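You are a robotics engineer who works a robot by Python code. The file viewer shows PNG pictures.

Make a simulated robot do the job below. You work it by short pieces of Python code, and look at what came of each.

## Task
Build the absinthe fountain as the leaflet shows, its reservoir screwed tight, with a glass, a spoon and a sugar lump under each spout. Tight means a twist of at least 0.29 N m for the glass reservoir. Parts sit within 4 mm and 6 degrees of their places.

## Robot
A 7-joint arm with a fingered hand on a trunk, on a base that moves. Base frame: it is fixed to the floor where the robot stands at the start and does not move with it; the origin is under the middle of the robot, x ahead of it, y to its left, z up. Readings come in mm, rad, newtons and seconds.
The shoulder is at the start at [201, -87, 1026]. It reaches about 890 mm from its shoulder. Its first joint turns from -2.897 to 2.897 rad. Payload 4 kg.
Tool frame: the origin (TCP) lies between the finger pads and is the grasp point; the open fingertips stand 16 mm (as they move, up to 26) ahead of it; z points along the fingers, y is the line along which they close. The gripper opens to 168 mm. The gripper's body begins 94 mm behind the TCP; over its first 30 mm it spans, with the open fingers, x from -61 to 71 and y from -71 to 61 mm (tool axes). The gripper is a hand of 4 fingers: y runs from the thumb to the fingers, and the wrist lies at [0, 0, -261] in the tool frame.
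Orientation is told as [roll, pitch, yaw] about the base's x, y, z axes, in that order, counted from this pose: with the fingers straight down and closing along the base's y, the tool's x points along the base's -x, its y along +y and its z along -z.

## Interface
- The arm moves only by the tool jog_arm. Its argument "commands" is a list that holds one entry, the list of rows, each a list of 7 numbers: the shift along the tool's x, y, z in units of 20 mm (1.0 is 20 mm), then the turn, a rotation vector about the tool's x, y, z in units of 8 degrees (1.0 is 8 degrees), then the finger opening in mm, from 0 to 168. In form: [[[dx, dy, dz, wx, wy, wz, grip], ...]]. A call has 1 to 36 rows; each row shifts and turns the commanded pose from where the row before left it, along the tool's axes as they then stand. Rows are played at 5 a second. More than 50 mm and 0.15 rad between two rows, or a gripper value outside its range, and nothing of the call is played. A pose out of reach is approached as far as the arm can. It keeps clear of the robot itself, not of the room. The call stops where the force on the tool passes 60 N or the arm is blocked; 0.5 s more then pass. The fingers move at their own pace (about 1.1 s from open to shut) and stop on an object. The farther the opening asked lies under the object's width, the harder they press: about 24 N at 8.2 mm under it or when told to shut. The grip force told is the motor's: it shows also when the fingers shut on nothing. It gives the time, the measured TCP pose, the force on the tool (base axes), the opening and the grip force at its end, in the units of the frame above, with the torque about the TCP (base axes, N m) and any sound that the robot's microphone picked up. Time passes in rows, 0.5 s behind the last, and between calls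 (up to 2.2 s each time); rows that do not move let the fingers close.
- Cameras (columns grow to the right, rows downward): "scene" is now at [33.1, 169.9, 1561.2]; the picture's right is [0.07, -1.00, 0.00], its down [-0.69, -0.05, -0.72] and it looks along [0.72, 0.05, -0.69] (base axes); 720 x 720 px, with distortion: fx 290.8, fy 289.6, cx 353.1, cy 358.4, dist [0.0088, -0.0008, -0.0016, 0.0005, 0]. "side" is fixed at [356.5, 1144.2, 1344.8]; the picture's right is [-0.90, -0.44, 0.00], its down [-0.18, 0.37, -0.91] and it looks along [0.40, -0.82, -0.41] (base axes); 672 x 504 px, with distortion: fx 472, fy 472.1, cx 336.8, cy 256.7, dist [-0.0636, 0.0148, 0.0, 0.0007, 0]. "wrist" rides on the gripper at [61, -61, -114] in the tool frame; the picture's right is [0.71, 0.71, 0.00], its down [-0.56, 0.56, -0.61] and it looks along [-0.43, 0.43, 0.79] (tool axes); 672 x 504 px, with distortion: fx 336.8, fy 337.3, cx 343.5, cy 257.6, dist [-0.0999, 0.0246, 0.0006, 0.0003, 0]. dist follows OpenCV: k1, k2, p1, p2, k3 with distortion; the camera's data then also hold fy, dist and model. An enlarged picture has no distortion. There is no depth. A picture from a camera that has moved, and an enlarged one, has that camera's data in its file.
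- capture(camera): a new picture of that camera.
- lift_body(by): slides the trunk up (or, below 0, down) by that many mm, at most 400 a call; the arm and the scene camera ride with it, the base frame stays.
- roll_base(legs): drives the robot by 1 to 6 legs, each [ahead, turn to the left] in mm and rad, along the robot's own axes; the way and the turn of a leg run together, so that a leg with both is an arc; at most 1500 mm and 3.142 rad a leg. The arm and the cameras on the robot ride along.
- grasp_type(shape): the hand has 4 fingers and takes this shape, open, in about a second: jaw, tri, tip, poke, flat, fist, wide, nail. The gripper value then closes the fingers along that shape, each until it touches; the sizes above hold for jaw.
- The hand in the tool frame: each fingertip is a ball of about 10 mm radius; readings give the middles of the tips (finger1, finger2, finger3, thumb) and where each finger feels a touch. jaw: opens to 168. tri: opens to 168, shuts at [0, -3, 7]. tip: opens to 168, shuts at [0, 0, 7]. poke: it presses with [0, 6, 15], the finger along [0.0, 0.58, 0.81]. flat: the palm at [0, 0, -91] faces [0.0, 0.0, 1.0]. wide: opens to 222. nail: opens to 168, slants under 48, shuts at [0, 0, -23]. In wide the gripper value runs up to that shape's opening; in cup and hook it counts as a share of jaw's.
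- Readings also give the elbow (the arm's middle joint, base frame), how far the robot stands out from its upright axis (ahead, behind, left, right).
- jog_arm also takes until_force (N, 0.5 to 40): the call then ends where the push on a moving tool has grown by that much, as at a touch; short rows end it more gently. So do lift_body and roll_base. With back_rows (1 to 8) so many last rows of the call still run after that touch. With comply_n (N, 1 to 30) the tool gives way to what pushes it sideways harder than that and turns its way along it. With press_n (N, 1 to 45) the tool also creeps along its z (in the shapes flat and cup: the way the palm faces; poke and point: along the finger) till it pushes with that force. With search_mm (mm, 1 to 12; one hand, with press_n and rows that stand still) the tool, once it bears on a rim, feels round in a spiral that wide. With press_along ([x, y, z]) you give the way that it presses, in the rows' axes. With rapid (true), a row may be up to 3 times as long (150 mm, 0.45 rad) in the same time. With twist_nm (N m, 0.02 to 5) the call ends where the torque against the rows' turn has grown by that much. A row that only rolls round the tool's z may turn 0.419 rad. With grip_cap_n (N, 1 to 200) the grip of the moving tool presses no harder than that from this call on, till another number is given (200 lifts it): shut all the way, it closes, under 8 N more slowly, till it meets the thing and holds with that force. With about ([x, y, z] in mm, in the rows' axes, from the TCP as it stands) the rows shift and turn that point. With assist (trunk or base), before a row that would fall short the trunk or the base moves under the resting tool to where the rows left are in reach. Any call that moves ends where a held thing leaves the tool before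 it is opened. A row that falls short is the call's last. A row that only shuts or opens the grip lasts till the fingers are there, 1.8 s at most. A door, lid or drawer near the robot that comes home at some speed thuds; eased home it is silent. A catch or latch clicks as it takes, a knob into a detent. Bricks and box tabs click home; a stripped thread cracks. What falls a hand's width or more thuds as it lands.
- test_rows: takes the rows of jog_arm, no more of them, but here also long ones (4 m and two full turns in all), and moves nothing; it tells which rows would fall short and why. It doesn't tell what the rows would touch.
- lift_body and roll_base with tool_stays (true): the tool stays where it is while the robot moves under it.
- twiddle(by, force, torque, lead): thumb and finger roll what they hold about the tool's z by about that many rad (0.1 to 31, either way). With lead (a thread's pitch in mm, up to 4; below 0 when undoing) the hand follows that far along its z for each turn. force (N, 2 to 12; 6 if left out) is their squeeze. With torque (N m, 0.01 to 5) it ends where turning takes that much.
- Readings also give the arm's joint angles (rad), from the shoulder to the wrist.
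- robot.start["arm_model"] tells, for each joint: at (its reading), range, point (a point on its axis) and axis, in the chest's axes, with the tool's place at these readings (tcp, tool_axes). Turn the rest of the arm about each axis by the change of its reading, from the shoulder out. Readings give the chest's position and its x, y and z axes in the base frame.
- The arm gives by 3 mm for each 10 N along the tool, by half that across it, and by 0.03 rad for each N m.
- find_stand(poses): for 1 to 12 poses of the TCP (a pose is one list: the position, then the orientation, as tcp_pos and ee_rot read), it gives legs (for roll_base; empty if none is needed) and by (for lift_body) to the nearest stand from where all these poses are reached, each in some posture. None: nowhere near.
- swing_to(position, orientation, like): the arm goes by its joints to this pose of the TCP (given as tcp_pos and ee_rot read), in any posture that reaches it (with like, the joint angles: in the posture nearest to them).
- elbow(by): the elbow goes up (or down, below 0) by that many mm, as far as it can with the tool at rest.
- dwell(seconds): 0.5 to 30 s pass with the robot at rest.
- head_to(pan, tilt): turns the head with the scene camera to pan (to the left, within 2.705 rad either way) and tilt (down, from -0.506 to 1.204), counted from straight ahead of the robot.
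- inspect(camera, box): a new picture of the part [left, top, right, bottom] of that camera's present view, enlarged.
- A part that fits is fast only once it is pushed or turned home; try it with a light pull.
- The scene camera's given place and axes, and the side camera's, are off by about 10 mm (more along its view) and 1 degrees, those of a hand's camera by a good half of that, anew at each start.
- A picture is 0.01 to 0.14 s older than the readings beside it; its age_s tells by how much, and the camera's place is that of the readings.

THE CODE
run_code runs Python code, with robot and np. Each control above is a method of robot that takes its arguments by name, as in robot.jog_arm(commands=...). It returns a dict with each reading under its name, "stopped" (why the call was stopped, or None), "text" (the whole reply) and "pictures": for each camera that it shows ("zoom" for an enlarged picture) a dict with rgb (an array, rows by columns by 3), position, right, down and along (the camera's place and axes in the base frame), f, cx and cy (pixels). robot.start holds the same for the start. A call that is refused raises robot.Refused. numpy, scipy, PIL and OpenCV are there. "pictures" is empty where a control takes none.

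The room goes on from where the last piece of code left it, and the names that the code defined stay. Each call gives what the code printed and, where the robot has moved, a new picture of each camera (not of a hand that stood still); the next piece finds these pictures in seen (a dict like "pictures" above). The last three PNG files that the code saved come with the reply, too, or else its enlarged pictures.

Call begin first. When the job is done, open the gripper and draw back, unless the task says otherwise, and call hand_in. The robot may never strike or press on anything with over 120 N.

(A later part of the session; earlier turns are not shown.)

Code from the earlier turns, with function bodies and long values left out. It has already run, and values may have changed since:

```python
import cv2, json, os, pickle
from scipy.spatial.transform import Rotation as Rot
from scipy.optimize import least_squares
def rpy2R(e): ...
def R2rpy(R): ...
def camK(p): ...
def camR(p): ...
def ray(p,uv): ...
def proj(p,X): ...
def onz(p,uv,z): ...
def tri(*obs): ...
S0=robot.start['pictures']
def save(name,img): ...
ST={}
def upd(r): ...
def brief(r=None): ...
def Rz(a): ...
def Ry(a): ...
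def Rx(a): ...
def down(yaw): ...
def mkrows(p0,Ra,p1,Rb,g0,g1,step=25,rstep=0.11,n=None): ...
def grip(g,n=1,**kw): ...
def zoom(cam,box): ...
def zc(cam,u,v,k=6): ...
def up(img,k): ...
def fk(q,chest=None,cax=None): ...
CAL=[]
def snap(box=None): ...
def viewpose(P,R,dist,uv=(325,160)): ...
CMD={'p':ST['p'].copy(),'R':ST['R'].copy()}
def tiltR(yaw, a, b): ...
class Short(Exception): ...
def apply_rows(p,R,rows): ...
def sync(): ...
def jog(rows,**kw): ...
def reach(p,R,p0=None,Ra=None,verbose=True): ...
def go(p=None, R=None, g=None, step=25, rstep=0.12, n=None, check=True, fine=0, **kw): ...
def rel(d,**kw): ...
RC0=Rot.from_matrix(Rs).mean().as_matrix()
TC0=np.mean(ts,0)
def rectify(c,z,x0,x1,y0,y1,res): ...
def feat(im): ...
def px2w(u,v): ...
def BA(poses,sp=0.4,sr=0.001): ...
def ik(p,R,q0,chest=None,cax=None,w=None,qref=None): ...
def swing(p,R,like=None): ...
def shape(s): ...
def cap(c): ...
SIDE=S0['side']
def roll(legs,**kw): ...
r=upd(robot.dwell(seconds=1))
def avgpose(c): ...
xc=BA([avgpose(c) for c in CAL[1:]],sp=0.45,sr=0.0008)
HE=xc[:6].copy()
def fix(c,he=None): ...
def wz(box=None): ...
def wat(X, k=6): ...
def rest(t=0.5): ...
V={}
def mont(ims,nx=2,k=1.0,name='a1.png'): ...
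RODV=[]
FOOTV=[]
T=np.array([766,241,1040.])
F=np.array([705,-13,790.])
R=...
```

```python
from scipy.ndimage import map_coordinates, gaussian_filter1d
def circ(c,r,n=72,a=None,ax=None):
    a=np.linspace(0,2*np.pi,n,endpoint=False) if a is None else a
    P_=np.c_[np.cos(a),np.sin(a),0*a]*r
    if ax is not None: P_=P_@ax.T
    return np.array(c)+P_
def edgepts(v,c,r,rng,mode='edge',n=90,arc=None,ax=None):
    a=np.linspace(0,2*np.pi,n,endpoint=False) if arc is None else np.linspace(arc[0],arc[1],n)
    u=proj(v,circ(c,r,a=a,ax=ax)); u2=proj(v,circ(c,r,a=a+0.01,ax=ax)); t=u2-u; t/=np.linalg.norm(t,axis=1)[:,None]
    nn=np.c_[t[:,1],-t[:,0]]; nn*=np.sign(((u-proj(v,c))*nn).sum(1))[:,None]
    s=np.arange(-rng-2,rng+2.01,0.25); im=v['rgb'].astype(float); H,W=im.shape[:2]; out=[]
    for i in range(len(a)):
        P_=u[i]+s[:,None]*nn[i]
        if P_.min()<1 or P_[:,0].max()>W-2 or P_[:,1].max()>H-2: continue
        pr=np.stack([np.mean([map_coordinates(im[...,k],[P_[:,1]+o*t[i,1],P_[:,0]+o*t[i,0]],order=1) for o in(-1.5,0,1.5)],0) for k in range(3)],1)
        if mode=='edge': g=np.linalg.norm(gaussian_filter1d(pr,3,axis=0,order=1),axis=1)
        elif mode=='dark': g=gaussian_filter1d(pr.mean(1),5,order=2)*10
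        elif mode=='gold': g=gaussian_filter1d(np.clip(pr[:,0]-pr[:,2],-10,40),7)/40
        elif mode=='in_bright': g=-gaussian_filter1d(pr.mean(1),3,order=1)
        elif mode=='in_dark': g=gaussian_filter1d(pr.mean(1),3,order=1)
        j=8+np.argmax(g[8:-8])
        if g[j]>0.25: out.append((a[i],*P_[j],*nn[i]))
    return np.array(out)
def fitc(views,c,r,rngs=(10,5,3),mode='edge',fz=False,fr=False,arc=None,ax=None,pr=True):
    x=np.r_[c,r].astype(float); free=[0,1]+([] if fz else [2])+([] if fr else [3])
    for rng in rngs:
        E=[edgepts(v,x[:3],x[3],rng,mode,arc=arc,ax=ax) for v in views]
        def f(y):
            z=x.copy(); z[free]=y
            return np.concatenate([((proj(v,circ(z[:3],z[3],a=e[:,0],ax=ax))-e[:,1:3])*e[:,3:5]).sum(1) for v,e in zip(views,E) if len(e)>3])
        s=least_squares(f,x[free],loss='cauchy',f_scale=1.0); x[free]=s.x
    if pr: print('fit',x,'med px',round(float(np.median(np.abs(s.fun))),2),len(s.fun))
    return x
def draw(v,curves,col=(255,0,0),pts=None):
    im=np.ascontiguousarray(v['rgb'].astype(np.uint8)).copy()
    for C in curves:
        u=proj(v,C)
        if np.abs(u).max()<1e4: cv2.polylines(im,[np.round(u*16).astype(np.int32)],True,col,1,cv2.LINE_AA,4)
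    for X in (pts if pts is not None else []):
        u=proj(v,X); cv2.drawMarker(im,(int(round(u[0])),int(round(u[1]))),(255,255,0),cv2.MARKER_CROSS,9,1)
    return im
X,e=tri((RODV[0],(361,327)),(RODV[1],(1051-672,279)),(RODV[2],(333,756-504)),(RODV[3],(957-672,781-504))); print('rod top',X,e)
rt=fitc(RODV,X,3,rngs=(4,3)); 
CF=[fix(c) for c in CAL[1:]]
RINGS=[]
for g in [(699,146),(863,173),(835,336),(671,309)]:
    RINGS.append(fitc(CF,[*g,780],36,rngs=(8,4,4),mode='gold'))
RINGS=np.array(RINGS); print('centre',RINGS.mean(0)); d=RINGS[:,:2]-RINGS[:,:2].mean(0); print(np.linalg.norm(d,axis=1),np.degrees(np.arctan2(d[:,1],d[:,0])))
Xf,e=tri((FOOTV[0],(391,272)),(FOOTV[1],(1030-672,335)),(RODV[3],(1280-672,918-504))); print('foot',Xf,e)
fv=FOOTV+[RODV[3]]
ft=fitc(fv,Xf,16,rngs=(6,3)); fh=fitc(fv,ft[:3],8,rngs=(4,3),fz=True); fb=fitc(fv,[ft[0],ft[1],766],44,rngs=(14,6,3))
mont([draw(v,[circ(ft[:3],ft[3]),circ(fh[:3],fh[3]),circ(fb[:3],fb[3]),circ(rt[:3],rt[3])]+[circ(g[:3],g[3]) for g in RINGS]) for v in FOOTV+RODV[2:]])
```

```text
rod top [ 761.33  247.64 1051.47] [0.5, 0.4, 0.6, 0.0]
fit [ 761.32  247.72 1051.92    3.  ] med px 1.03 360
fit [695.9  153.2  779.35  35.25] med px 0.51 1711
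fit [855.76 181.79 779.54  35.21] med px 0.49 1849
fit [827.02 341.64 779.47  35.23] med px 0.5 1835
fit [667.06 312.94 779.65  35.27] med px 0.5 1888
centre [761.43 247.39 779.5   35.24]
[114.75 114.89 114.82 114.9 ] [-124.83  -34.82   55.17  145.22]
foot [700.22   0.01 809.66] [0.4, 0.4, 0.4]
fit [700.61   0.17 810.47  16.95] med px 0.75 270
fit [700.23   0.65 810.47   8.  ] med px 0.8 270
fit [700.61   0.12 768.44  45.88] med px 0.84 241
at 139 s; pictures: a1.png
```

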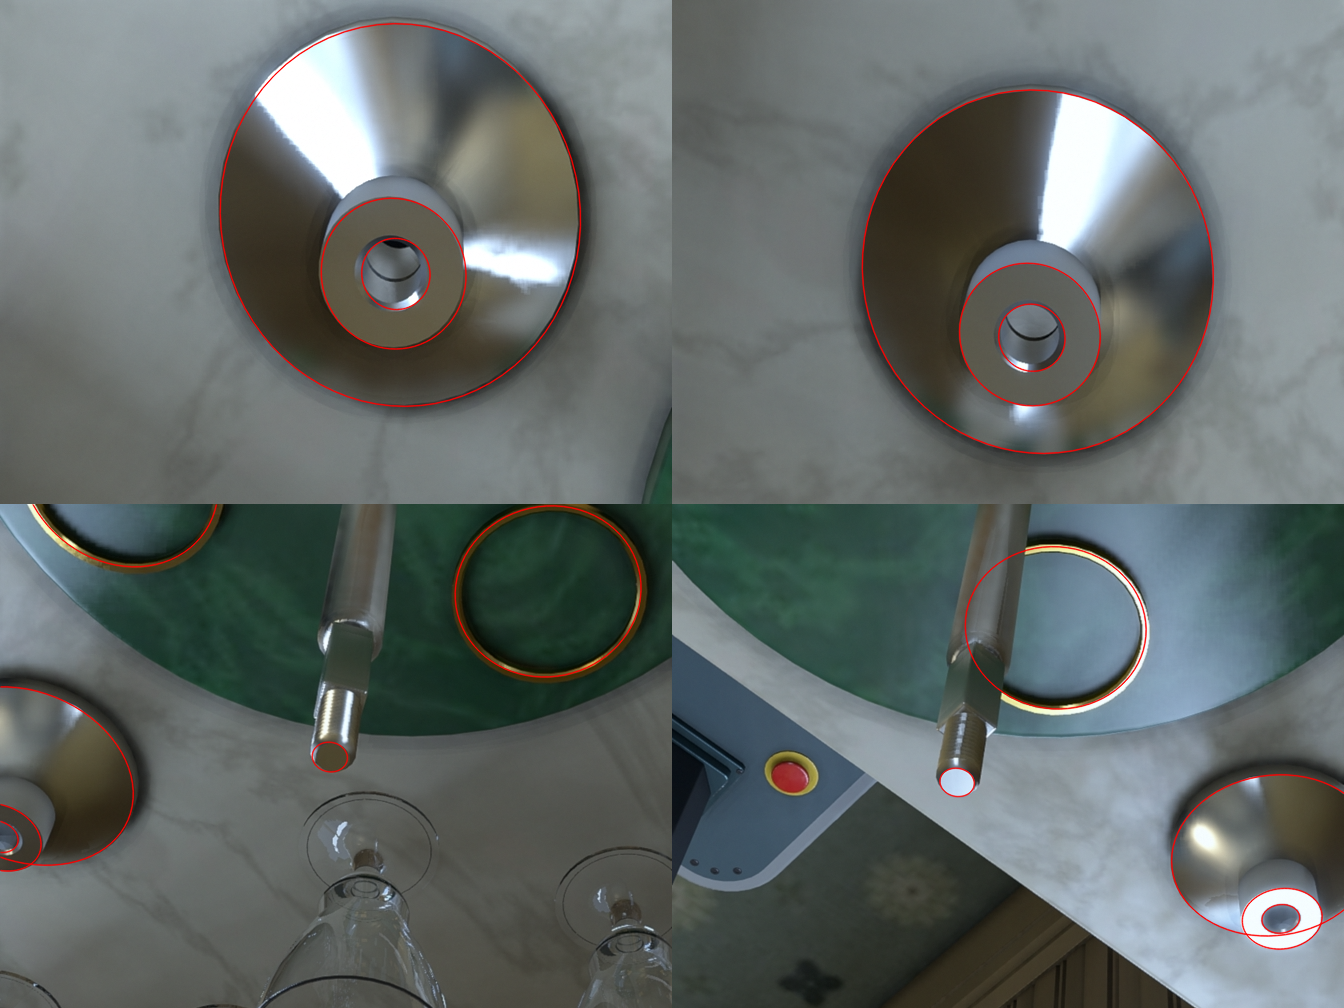

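```python
ROD=np.array([761.4,247.5]); ZP=776.3; ZT=760.3; A0=np.radians(10.2)
UT=np.array([-1,1,0])/np.sqrt(2); LT=np.array([1,1,0])/np.sqrt(2); TR=9.4
def sideR(psi,th): return Rz(psi)@Ry(-th)@down(-np.pi/4)
def pinch_off(gap): return np.array([0,0,7.])-(gap+2*TR)/2*UT
def g_for(gap): return 2*((gap+2*TR)/np.sqrt(2)-TR)
def tcp_pinch(X,R,gap): return np.array(X,float)-R@pinch_off(gap)
def tips():
    return ST['p']+np.array(ST['fingertips'])@ST['R'].T
go([780,60,1140],down(-0.7),rstep=0.14); grip(80)
roll([[-230,0]]); brief()
FOOT=np.array([700.6,0.1,801.]); R=sideR(0,np.radians(52))
p=tcp_pinch(FOOT,R,34); print(p,g_for(34))
for pp in [p+[0,0,100],p,tcp_pinch([*ROD,1105],sideR(A0,np.radians(52)),34),tcp_pinch([*ROD,817],sideR(A0,np.radians(52)),34)]:
    print(ik(pp,R,ST['joint angles'],w=[1,1,0,0,10,0,0]))
go(p+[-20,0,90],R,g=78); brief()
```

```text
err [-2.7 -3.2  0. ] [-0.004, 0.001, -0.008]
base [47.8, 114.3, 0.157]
t 146.7 tcp [ 552.8   25.5 1140. ] rot [0.004, 0.002, -0.7] F [ 0.4 -0.9 -0.4] M [0.02, 0.05, -0.05] w 80.4 gf 0.1 q [0.38, 0.04, -0.12, 1.71, -0.18, 1.55, -0.96] 
[711.34   0.1  826.11] 55.870476093299416
(array([ 0.67, -0.31,  0.34,  2.43, -0.19, -0.53, -1.01]), np.float64(0.0009288510842992869))
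(array([ 0.75, -0.44,  0.77,  2.31, -0.19, -0.83, -1.02]), np.float64(0.0012189977974831087))
(array([-0.9 ,  1.11,  0.24,  1.67, -0.04,  0.32, -0.8 ]), np.float64(0.007856534719752827))
(array([-0.9 ,  1.1 ,  0.87,  1.83, -0.05, -0.47, -0.84]), np.float64(0.008352485957539414))
t 149.4 tcp [690.3  -0.1 915.8] rot [0.735, -0.59, -1.013] F [-0.9 -0.1 -0.2] M [-0.01, -0.02, 0.01] w 78.0 gf 0.0 q [0.52, 0.03, 0.35, 2.53, -0.37, -0.58, -1.25]
at 149 s; pictures: scene, wrist, side
```

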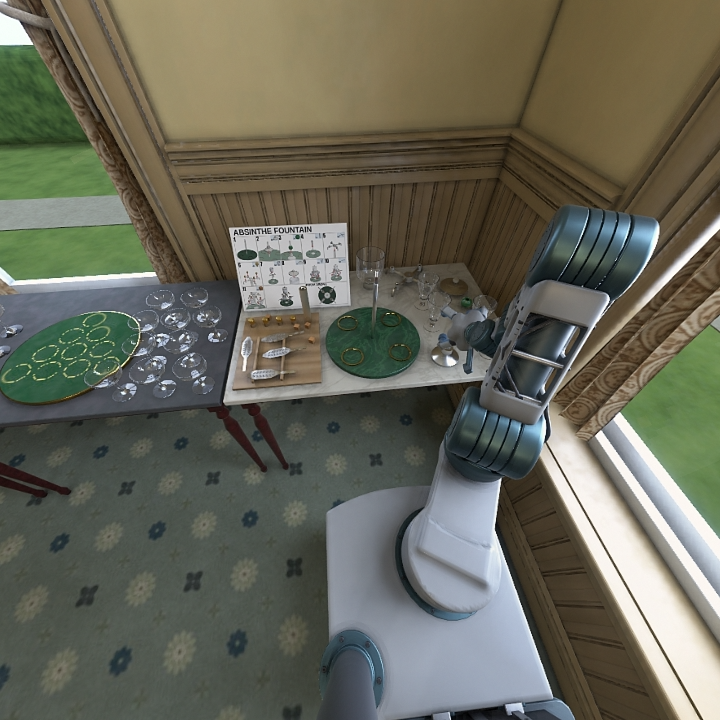

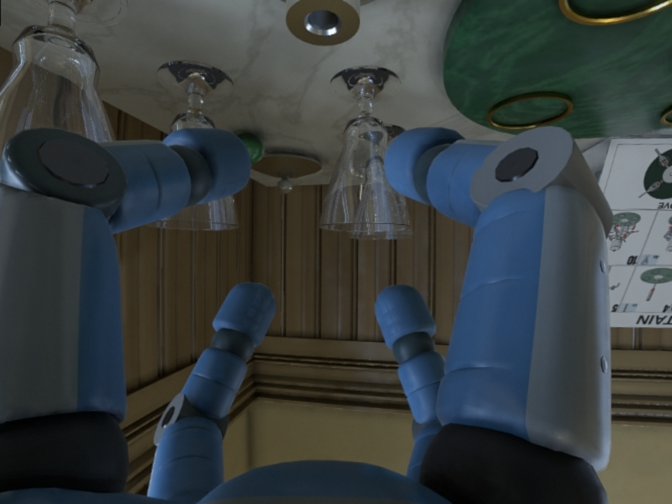

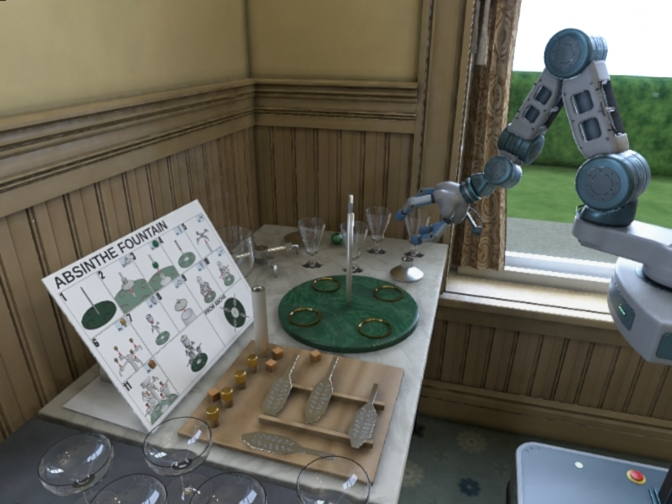

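```python
rest(); V['g_side1']=wz([140,40,440,265]); V['g_side2']=wz([300,40,560,235])
roll([[-50,0]],tool_stays=True)
R=sideR(0,np.radians(52)); p=tcp_pinch(FOOT,R,34)
go(p+[0,0,30],R); go(p,R,step=10,until_force=4); go(p,R,fine=3); rest(); brief(); print(tips())
v=wz([200,80,470,282]); s=zc('side',*proj(SIDE,FOOT+[0,0,10]),k=6)
mont([draw(v,[circ(ft[:3],17),circ([*ft[:2],790],17)],pts=tips())[::-1,::-1],s['rgb']])
```

```text
base [-2.8, 100.2, 0.158]
t 156.6 tcp [710.9   0.6 826.1] rot [0.734, -0.59, -1.015] F [-0.2  0.1 -0.4] M [-0.02, 0.01, 0.02] w 78.0 gf 0.0 q [0.45, 0.02, 0.81, 2.17, -0.33, -0.69, -1.2] 
[[695.43  34.64 794.84]
 [737.29  35.61 849.36]
 [736.69 -33.2  848.81]
 [696.02 -33.03 795.16]]
at 157 s; pictures: scene, wrist, side, a1.png
```

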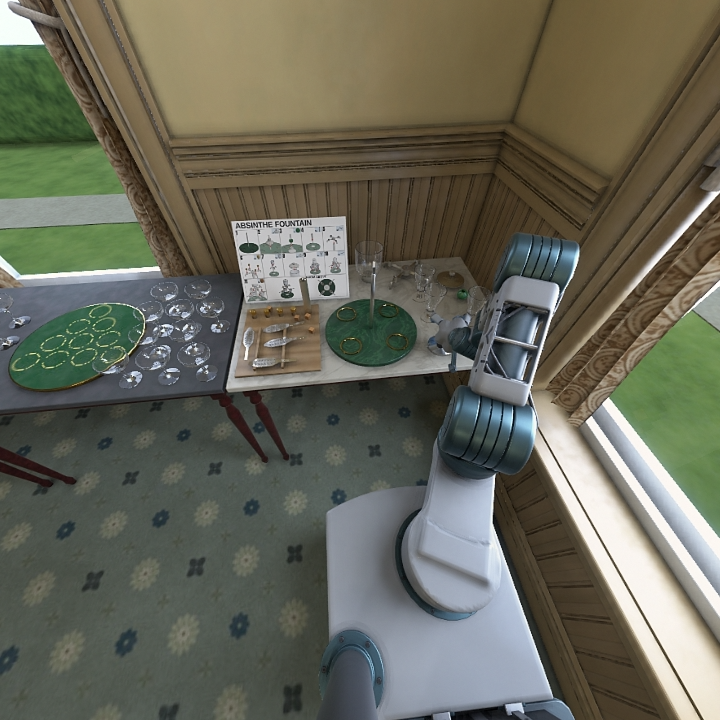

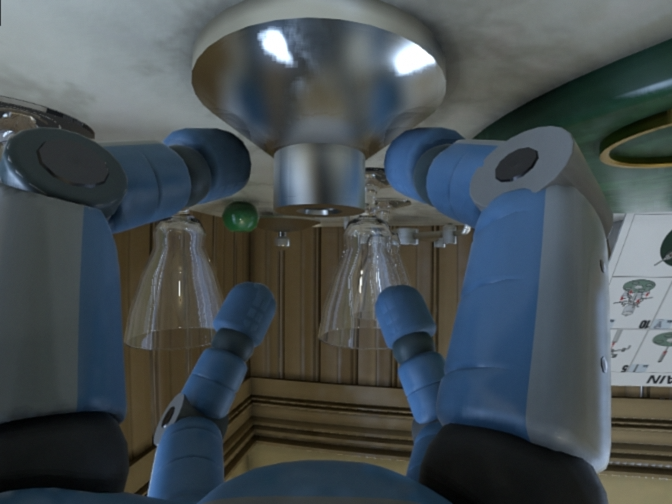

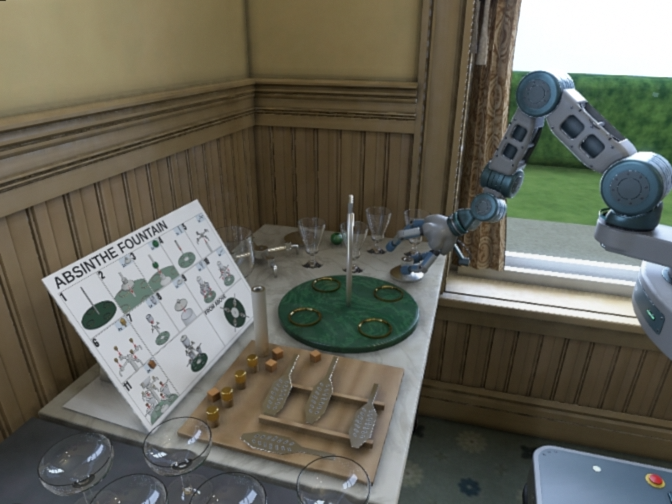

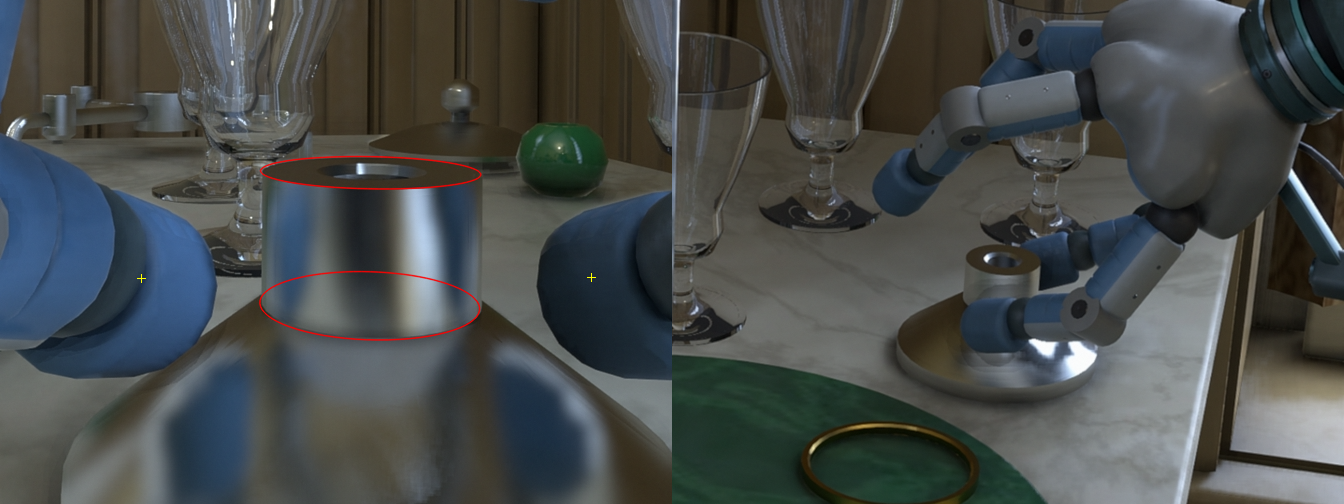

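```python
def hand(r=None):
    r=r or ST
    print('w',r['grip_width'],'gf',r['grip_force'],'tips',r['fingertips'],'touch',[l for l in r['text'].split('\n') if l.startswith('touch') or 'sound' in l or 'heard' in l])
for g in [62,56,51,46]:
    r=grip(g,2); hand(r)
brief(); print(tips())
v=wz([200,80,470,282]); s=zc('side',*proj(SIDE,FOOT+[0,0,10]),k=6)
mont([draw(v,[circ(ft[:3],17),circ([*ft[:2],790],17)],pts=tips())[::-1,::-1],s['rgb']])
```

```text
w 61.8 gf 0.1 tips [[39.1, -0.8, 6.7], [-0.1, 40.4, 5.6], [-39.6, 0.5, 7.1], [0.4, -39.9, 6.1]] touch []
w 54.1 gf 0.0 tips [[37.6, -0.7, 6.7], [-0.1, 36.9, 7.1], [-36.9, -0.4, 7.0], [0.0, -38.3, 6.7]] touch []
w 51.4 gf 3.6 tips [[35.6, 0.0, 6.3], [-0.1, 32.6, 6.2], [-31.8, -0.3, 4.5], [-0.4, -35.0, 6.1]] touch ['touch: [[28.8, -6.4, 6.2], -, -, [4.9, -29.3, 7.2]]']
w 47.6 gf 4.8 tips [[32.9, 0.3, 7.5], [0.5, 24.8, 4.4], [-26.5, -0.2, 4.4], [0.3, -33.2, 6.3]] touch ['touch: [[29.0, -5.6, 6.3], -, -, [5.7, -27.7, 6.9]]']
t 161.3 tcp [710.4   0.4 826. ] rot [0.735, -0.589, -1.014] F [-0.4  0.  -0.3] M [0.0, 0.01, -0.05] w 47.6 gf 4.8 q [0.45, 0.02, 0.81, 2.17, -0.33, -0.69, -1.2] 
[[701.98  23.87 803.26]
 [724.38  18.34 836.84]
 [725.42 -18.43 837.9 ]
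 [700.85 -22.88 803.44]]
at 161 s; pictures: scene, wrist, side, a1.png
```

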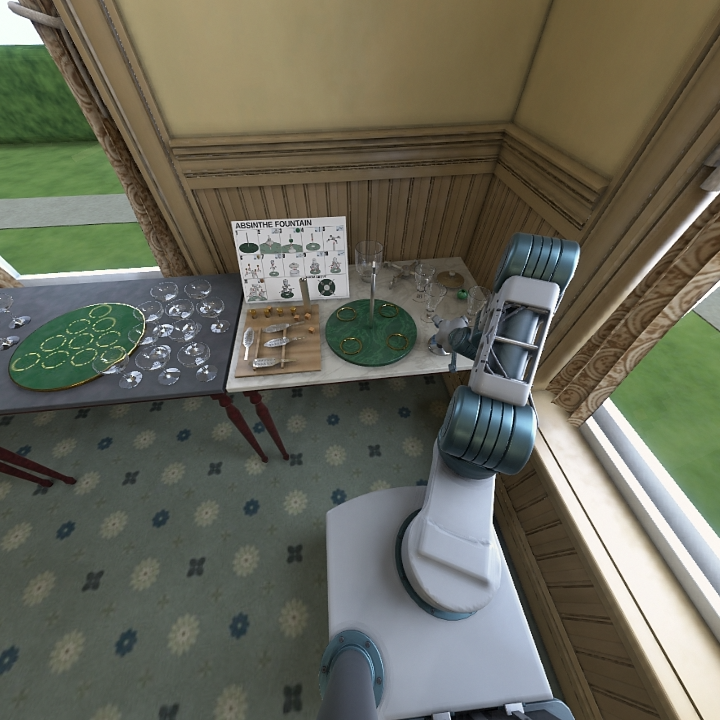

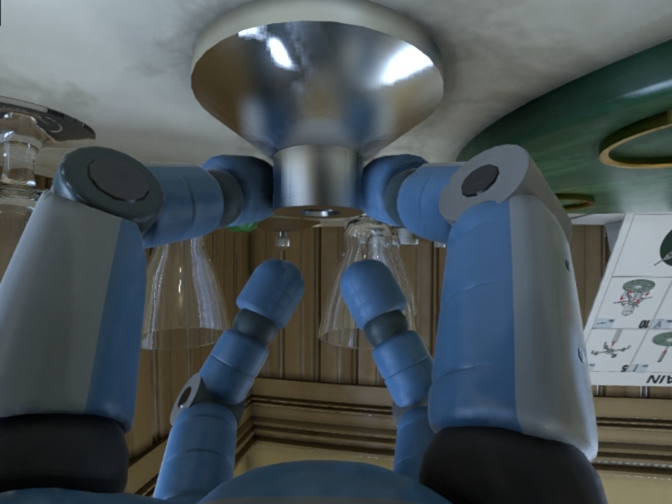

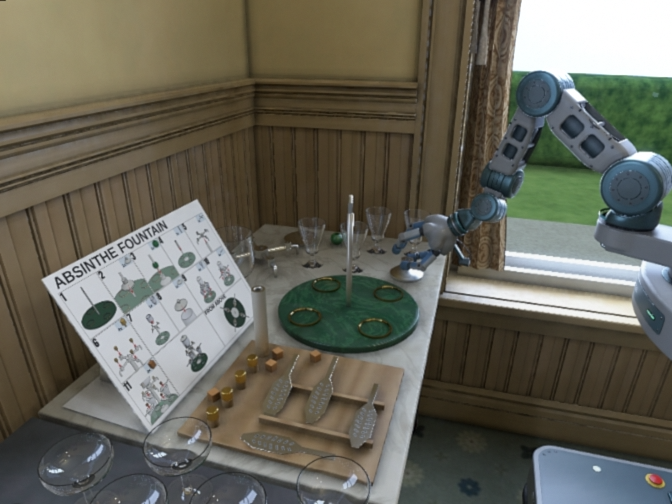

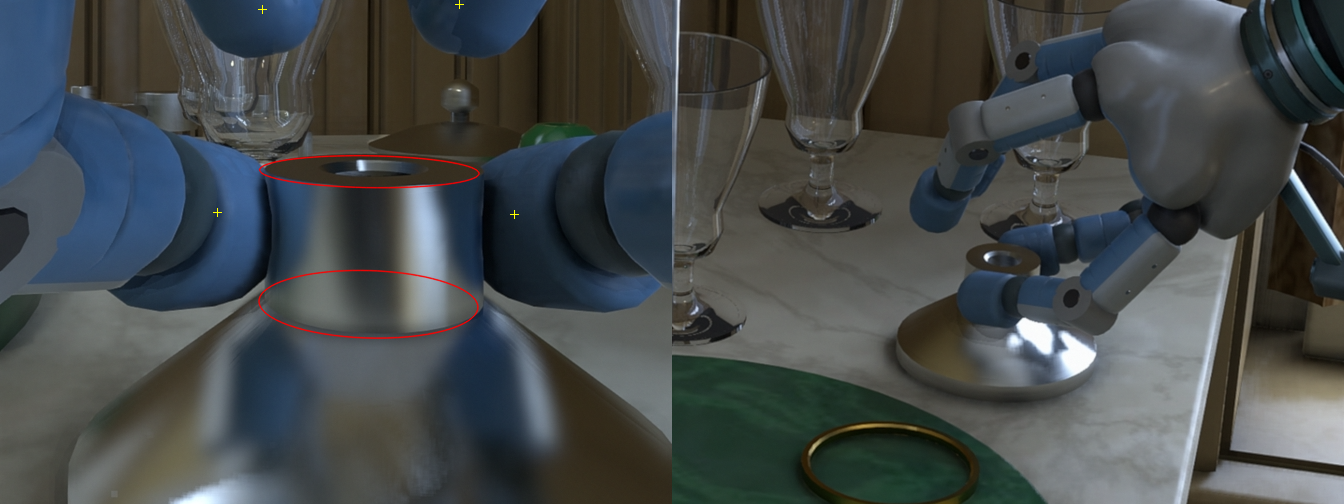

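```python
def meanF(t=1.5):
    r=rest(t); return np.array(r['force']),np.array(r['moment'])
F0,M0=meanF(); print(F0,M0)
for g in [42]:
    r=grip(g,3); hand(r)
rel([0,0,10],step=3); print(meanF()); hand(); brief(); print(tips())
v=wz([200,30,470,232]); s=zc('side',*proj(SIDE,FOOT+[0,0,10]),k=6)
o=np.array([0,0,10.])
mont([draw(v,[circ(ft[:3]+o,17),circ([*ft[:2],790]+o,17),circ(fb[:3]+o,46)],pts=tips())[::-1,::-1],s['rgb']])
```

```text
[0.  0.  0.8] [ 0.01 -0.03  0.01]
w 46.2 gf 12.2 tips [[33.1, -0.1, 6.0], [0.2, 17.9, 0.3], [-18.5, -0.1, 0.4], [0.0, -32.0, 5.9]] touch ['touch: [[28.3, -5.6, 5.7], -, -, [4.4, -28.0, 5.9]]']
(array([ 0.3, -0.3, -3.3]), array([ 0.  , -0.02,  0.02]))
w 44.9 gf 8.8 tips [[33.1, -0.1, 6.0], [-0.4, 18.9, 1.5], [-18.9, -0.4, 1.5], [0.2, -33.3, 5.7]] touch ['touch: [[27.9, -5.0, 7.0], -, -, [4.9, -28.7, 7.0]]']
t 166.9 tcp [710.8  -1.6 835.3] rot [0.735, -0.589, -1.014] F [ 0.3 -0.3 -3.3] M [0.0, -0.02, 0.02] w 44.9 gf 8.8 q [0.44, 0.02, 0.78, 2.18, -0.32, -0.67, -1.19] 
[[700.93  21.72 813.16]
 [720.34  11.51 845.14]
 [720.11 -15.22 844.65]
 [700.78 -25.02 813.11]]
at 167 s; pictures: scene, wrist, side, a1.png
```

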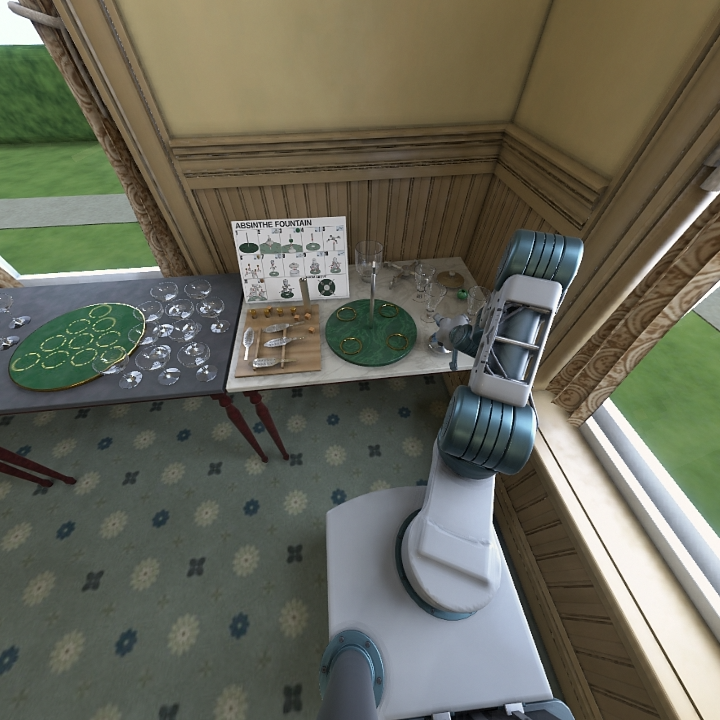

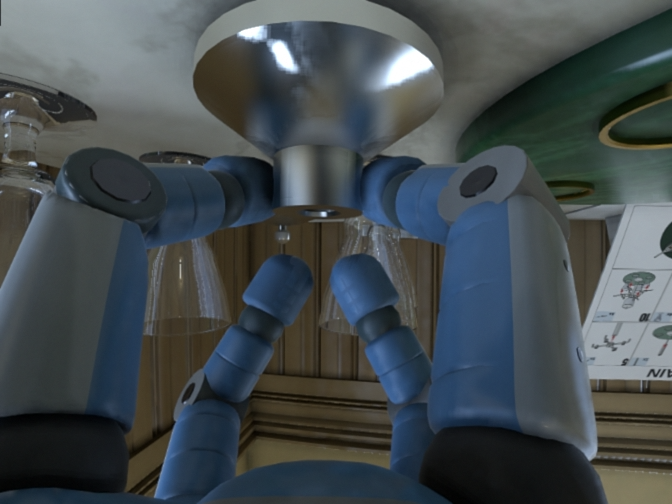

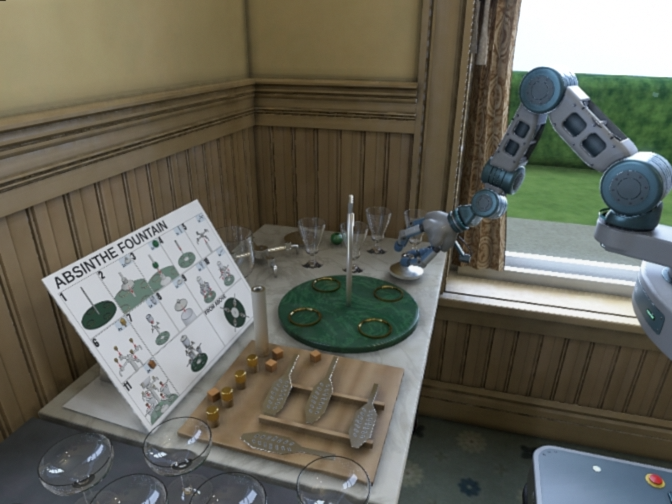

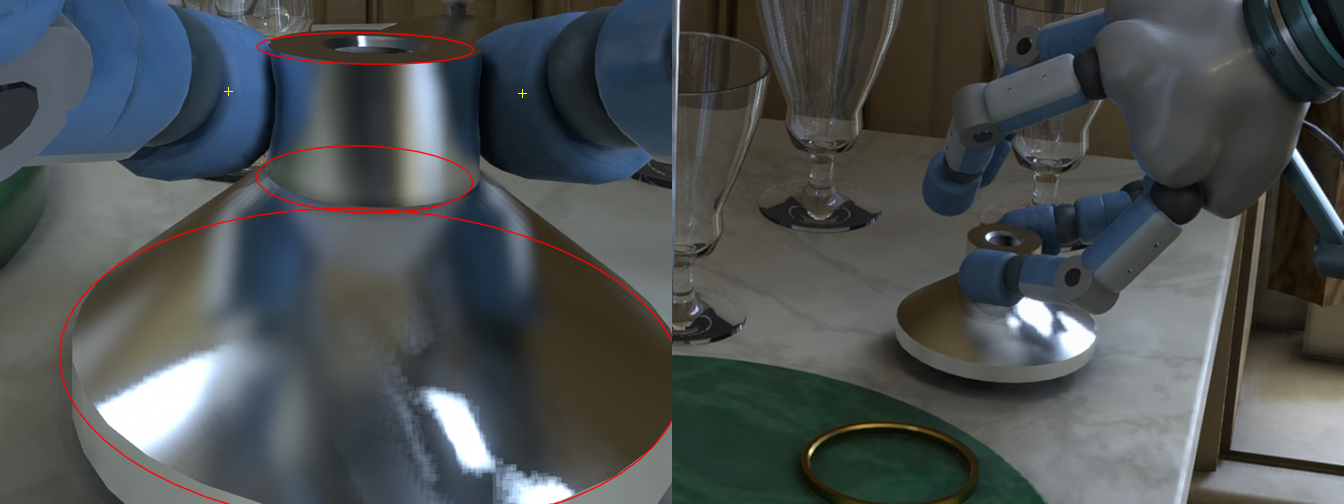

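```python
def axframe(tx,ty): return Rot.from_rotvec([tx,ty,0]).as_matrix()
def fitbody(views,c,circles,rngs=(10,5,3),tilt=(0,0),free=(0,1,2,3,4),pr=True,prior=None):
    # circles: (h, r, arc or None, mode); c = origin on the axis
    x=np.r_[c,tilt].astype(float); free=list(free); x0=x.copy()
    for rng in rngs:
        A=axframe(*x[3:]); E=[]
        for v in views:
            for (h,r,arc,mode) in circles:
                if arc=='near' or arc=='far':
                    d=np.array(v['position'])-x[:3]; a0=np.arctan2(d[1],d[0])+(np.pi if arc=='far' else 0); ar=(a0-1.25,a0+1.25)
                else: ar=arc
                e=edgepts(v,x[:3]+A[:,2]*h,r,rng,mode,arc=ar,ax=A,n=60)
                if len(e)>3: E.append((v,h,r,e))
        def f(y):
            z=x.copy(); z[free]=y; A=axframe(*z[3:])
            out=[((proj(v,circ(z[:3]+A[:,2]*h,r,a=e[:,0],ax=A))-e[:,1:3])*e[:,3:5]).sum(1) for v,h,r,e in E]
            return np.concatenate(out)
        s=least_squares(f,x[free],loss='cauchy',f_scale=1.0,x_scale=np.array([1,1,1,.02,.02])[free]); x[free]=s.x
    if pr: print('body',x[:3],'tilt deg',np.degrees(x[3:]),'med px',round(float(np.median(np.abs(s.fun))),2),len(s.fun))
    return x
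def bodycurves(x,circles):
    A=axframe(*x[3:]); return [circ(x[:3]+A[:,2]*c[0],c[1],ax=A) for c in circles]
FOOTC=[(50,17,None,'edge'),(8,46,'near','edge'),(0,46,'near','edge')]
v1=wz([160,0,480,240]); rest(8); hand(); v2=wz([160,0,480,240])
c0=np.array([700.8,-1.6,770])
x1=fitbody([v1],c0,FOOTC,rngs=(12,6,3)); x2=fitbody([v2],c0,FOOTC,rngs=(12,6,3))
mont([draw(v1,bodycurves(x1,FOOTC))[::-1,::-1],draw(v2,bodycurves(x2,FOOTC))[::-1,::-1]],k=1.3)
```

```text
w 45.7 gf 12.0 tips [[32.0, -0.4, 6.2], [-0.5, 16.6, -0.1], [-16.3, 0.0, -0.1], [0.2, -33.3, 5.7]] touch ['touch: [[27.1, -5.7, 5.2], -, -, [3.7, -27.5, 6.0]]']
body [702.56  -1.   770.63] tilt deg [ 0.45 -1.11] med px 0.27 168
body [702.63  -1.11 771.  ] tilt deg [ 0.26 -1.46] med px 0.26 168
at 175 s; pictures: scene, wrist, side, a1.png
```

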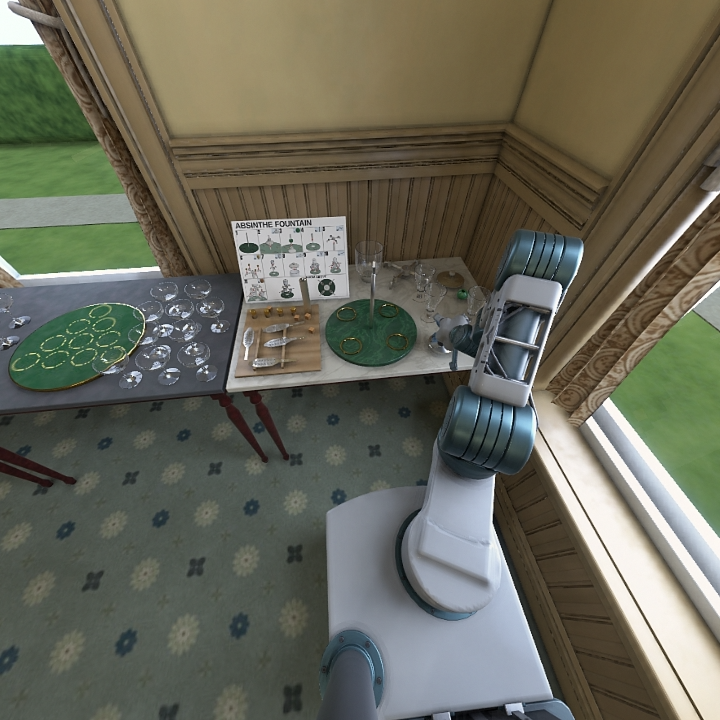

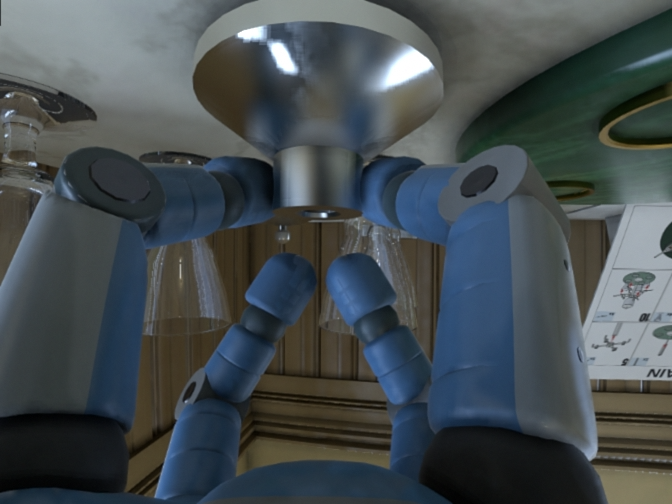

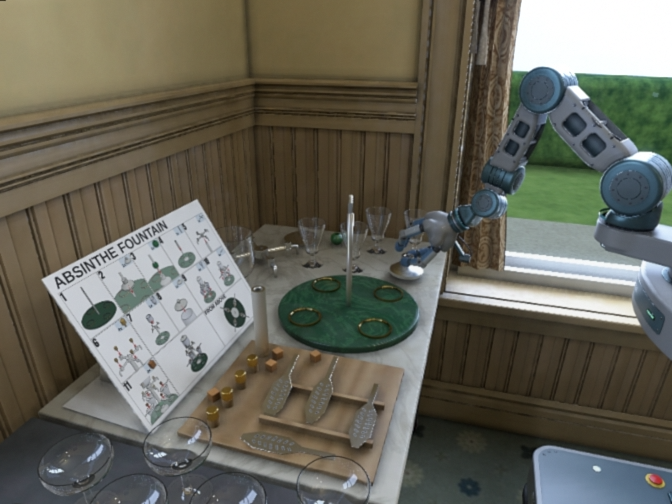

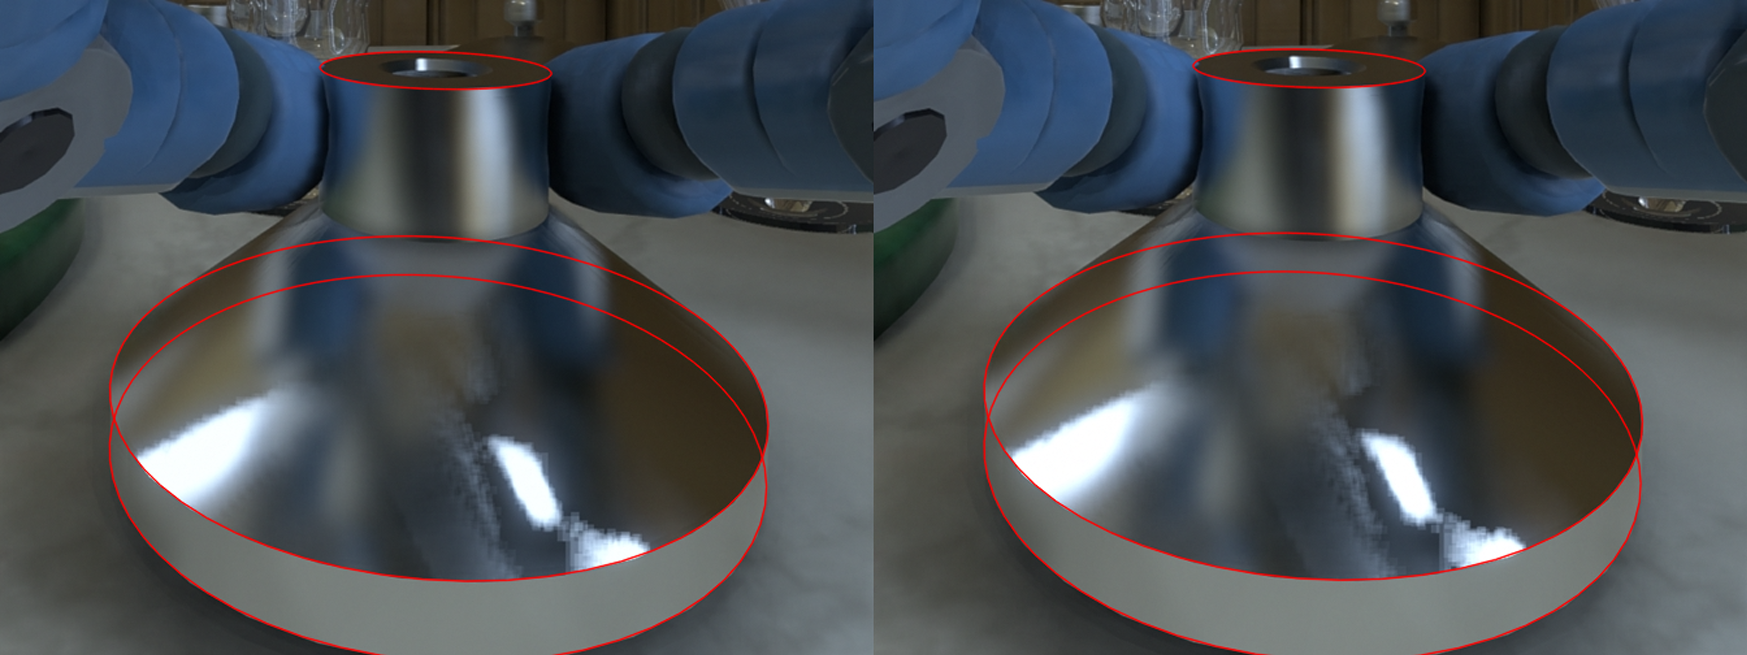

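```python
def inhand(v,x):
    A=axframe(*x[3:]); return v['RR'].T@(x[:3]-v['P']), v['RR'].T@A[:,2]
def align(R,ax):
    # smallest turn of R that makes the held axis vertical
    a=R@ax; w=np.cross(a,[0,0,1.]); s=np.linalg.norm(w)
    return R if s<1e-9 else Rot.from_rotvec(w/s*np.arcsin(s)).as_matrix()@R
def held(o,ax):
    a=ST['R']@ax; w=np.cross([0,0,1.],a); return ST['p']+ST['R']@o,(w[0],w[1])
oF,aF=inhand(v2,x2); print(oF,aF)
R=sideR(0,np.radians(52))
go([710,0,1000],R,step=15); 
R=align(sideR(A0,np.radians(52)),aF); p=np.array([*ROD,1064.])-R@oF
go([720,60,p[2]+15],R,step=15); go(p+[0,0,15],R,step=15); go(p,R,step=8,fine=3); rest(1); hand(); brief()
v=wz([160,0,480,240]); c,t=held(oF,aF); x=fitbody([v],c,FOOTC,tilt=t,rngs=(8,4,3))
w=cap('wrist'); s=zc('side',*proj(SIDE,[*ROD,1070]),k=6)
mont([draw(v,bodycurves(x,FOOTC)+[circ(rt[:3],3)])[::-1,::-1],s['rgb']],k=1.3)
```

```text
[ 39.68 -40.06  32.91] [-0.55  0.54 -0.64]
  err [-0.5  -2.    1.54] [-0.002, -0.001, 0.003]
w 45.3 gf 9.3 tips [[32.9, 0.2, 5.9], [-0.2, 18.9, 1.8], [-19.5, 0.0, 2.0], [0.2, -33.3, 5.7]] touch ['touch: [[27.8, -4.4, 6.2], -, -, [4.4, -28.9, 6.0]]']
t 188.2 tcp [ 771.6  249.8 1128.9] rot [0.703, -0.579, -0.817] F [-0.2  0.1 -2.2] M [0.0, -0.03, 0.0] w 45.3 gf 9.3 q [0.01, -0.08, 0.16, 1.75, 0.03, 0.35, -0.78] 
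body [ 762.34  247.38 1064.45] tilt deg [ 0.14 -0.42] med px 0.26 167
at 188 s; pictures: scene, wrist, side, a1.png
```

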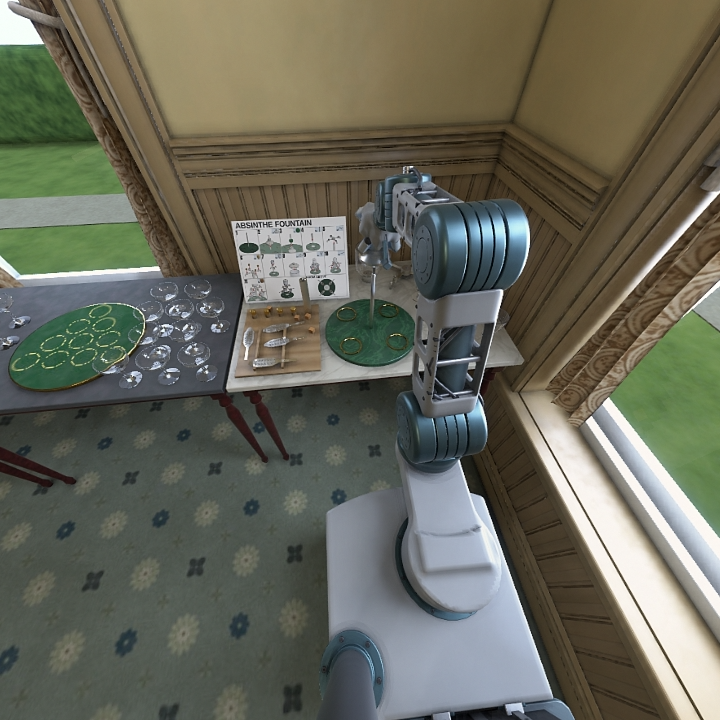

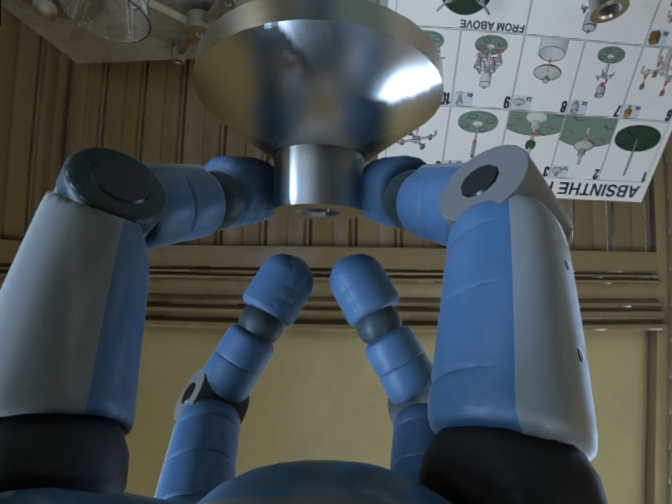

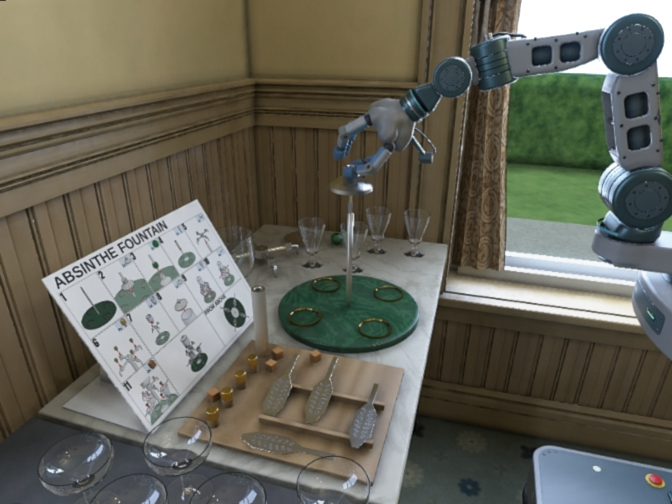

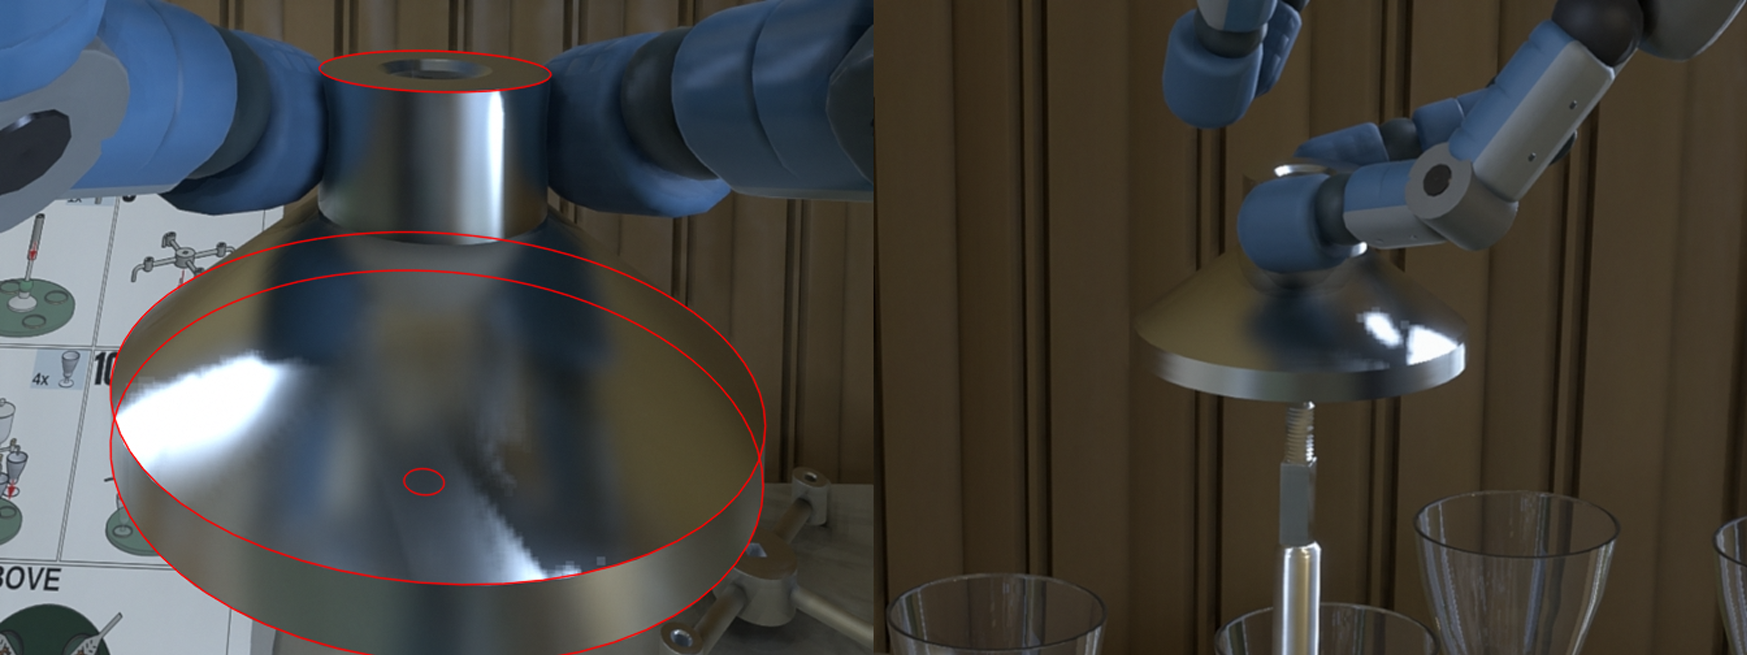

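```python
oF,aF=inhand(v,x)
def lower(o,R,zs,xy=None,uf=3,step=3,fine=1):
    xy=ROD if xy is None else xy
    for z in zs:
        p=np.array([*xy,z])-R@o
        dz=p[2]-ST['p'][2]; e=p[:2]-ST['p'][:2]
        r=go(CMD['p']+np.r_[0.6*e,dz],step=step,until_force=uf,check=False)
        c=ST['p']+ST['R']@o; print('z',z,'part',c,'F',ST['force'],'M',ST['moment'],'gf',ST['grip_force'])
        if r['stopped']: return False
    return True
ok=lower(oF,R,[1056,1040,1025,1005,985])
rest(1); hand(); brief()
v=wz([160,0,480,240]); c,t=held(oF,aF); x=fitbody([v],c,FOOTC,tilt=t,rngs=(8,4,3))
s=zc('side',*proj(SIDE,[*ROD,1030]),k=6)
mont([draw(v,bodycurves(x,FOOTC)+[circ(rt[:3],3)])[::-1,::-1],s['rgb']],k=1.3)
```

```text
z 1056 part [ 761.28  248.02 1057.34] F [-0.6, -0.3, -1.5] M [0.02, -0.03, 0.0] gf 10.1
z 1040 part [ 760.38  246.92 1039.34] F [0.5, -0.6, -1.9] M [0.0, -0.05, 0.05] gf 12.2
z 1025 part [ 761.58  247.32 1024.84] F [0.2, 0.0, -1.8] M [-0.01, -0.04, -0.01] gf 10.2
  err [-2.58  0.78  0.03] [-0.001, -0.002, -0.002]
z 1005 part [ 762.98  246.92 1004.64] F [0.5, 0.6, -2.4] M [0.03, -0.02, 0.04] gf 8.5
z 985 part [761.09 248.23 986.11] F [1.1, 0.8, -2.8] M [-0.03, -0.07, 0.02] gf 11.3
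w 45.5 gf 9.4 tips [[32.3, -0.1, 6.2], [0.1, 19.6, 1.3], [-18.9, 0.0, 2.1], [0.2, -33.0, 6.0]] touch ['touch: [[28.0, -5.6, 6.0], -, -, [4.5, -26.7, 6.1]]']
t 197.3 tcp [ 770.7  250.3 1051.1] rot [0.705, -0.581, -0.815] F [ 1.1  0.7 -2.4] M [-0.02, -0.05, 0.01] w 45.5 gf 9.4 q [0.01, -0.08, 0.26, 1.91, 0.03, 0.09, -0.77] 
body [762.47 248.2  986.03] tilt deg [-0.02 -1.77] med px 0.26 165
at 197 s; pictures: scene, wrist, side, a1.png
```

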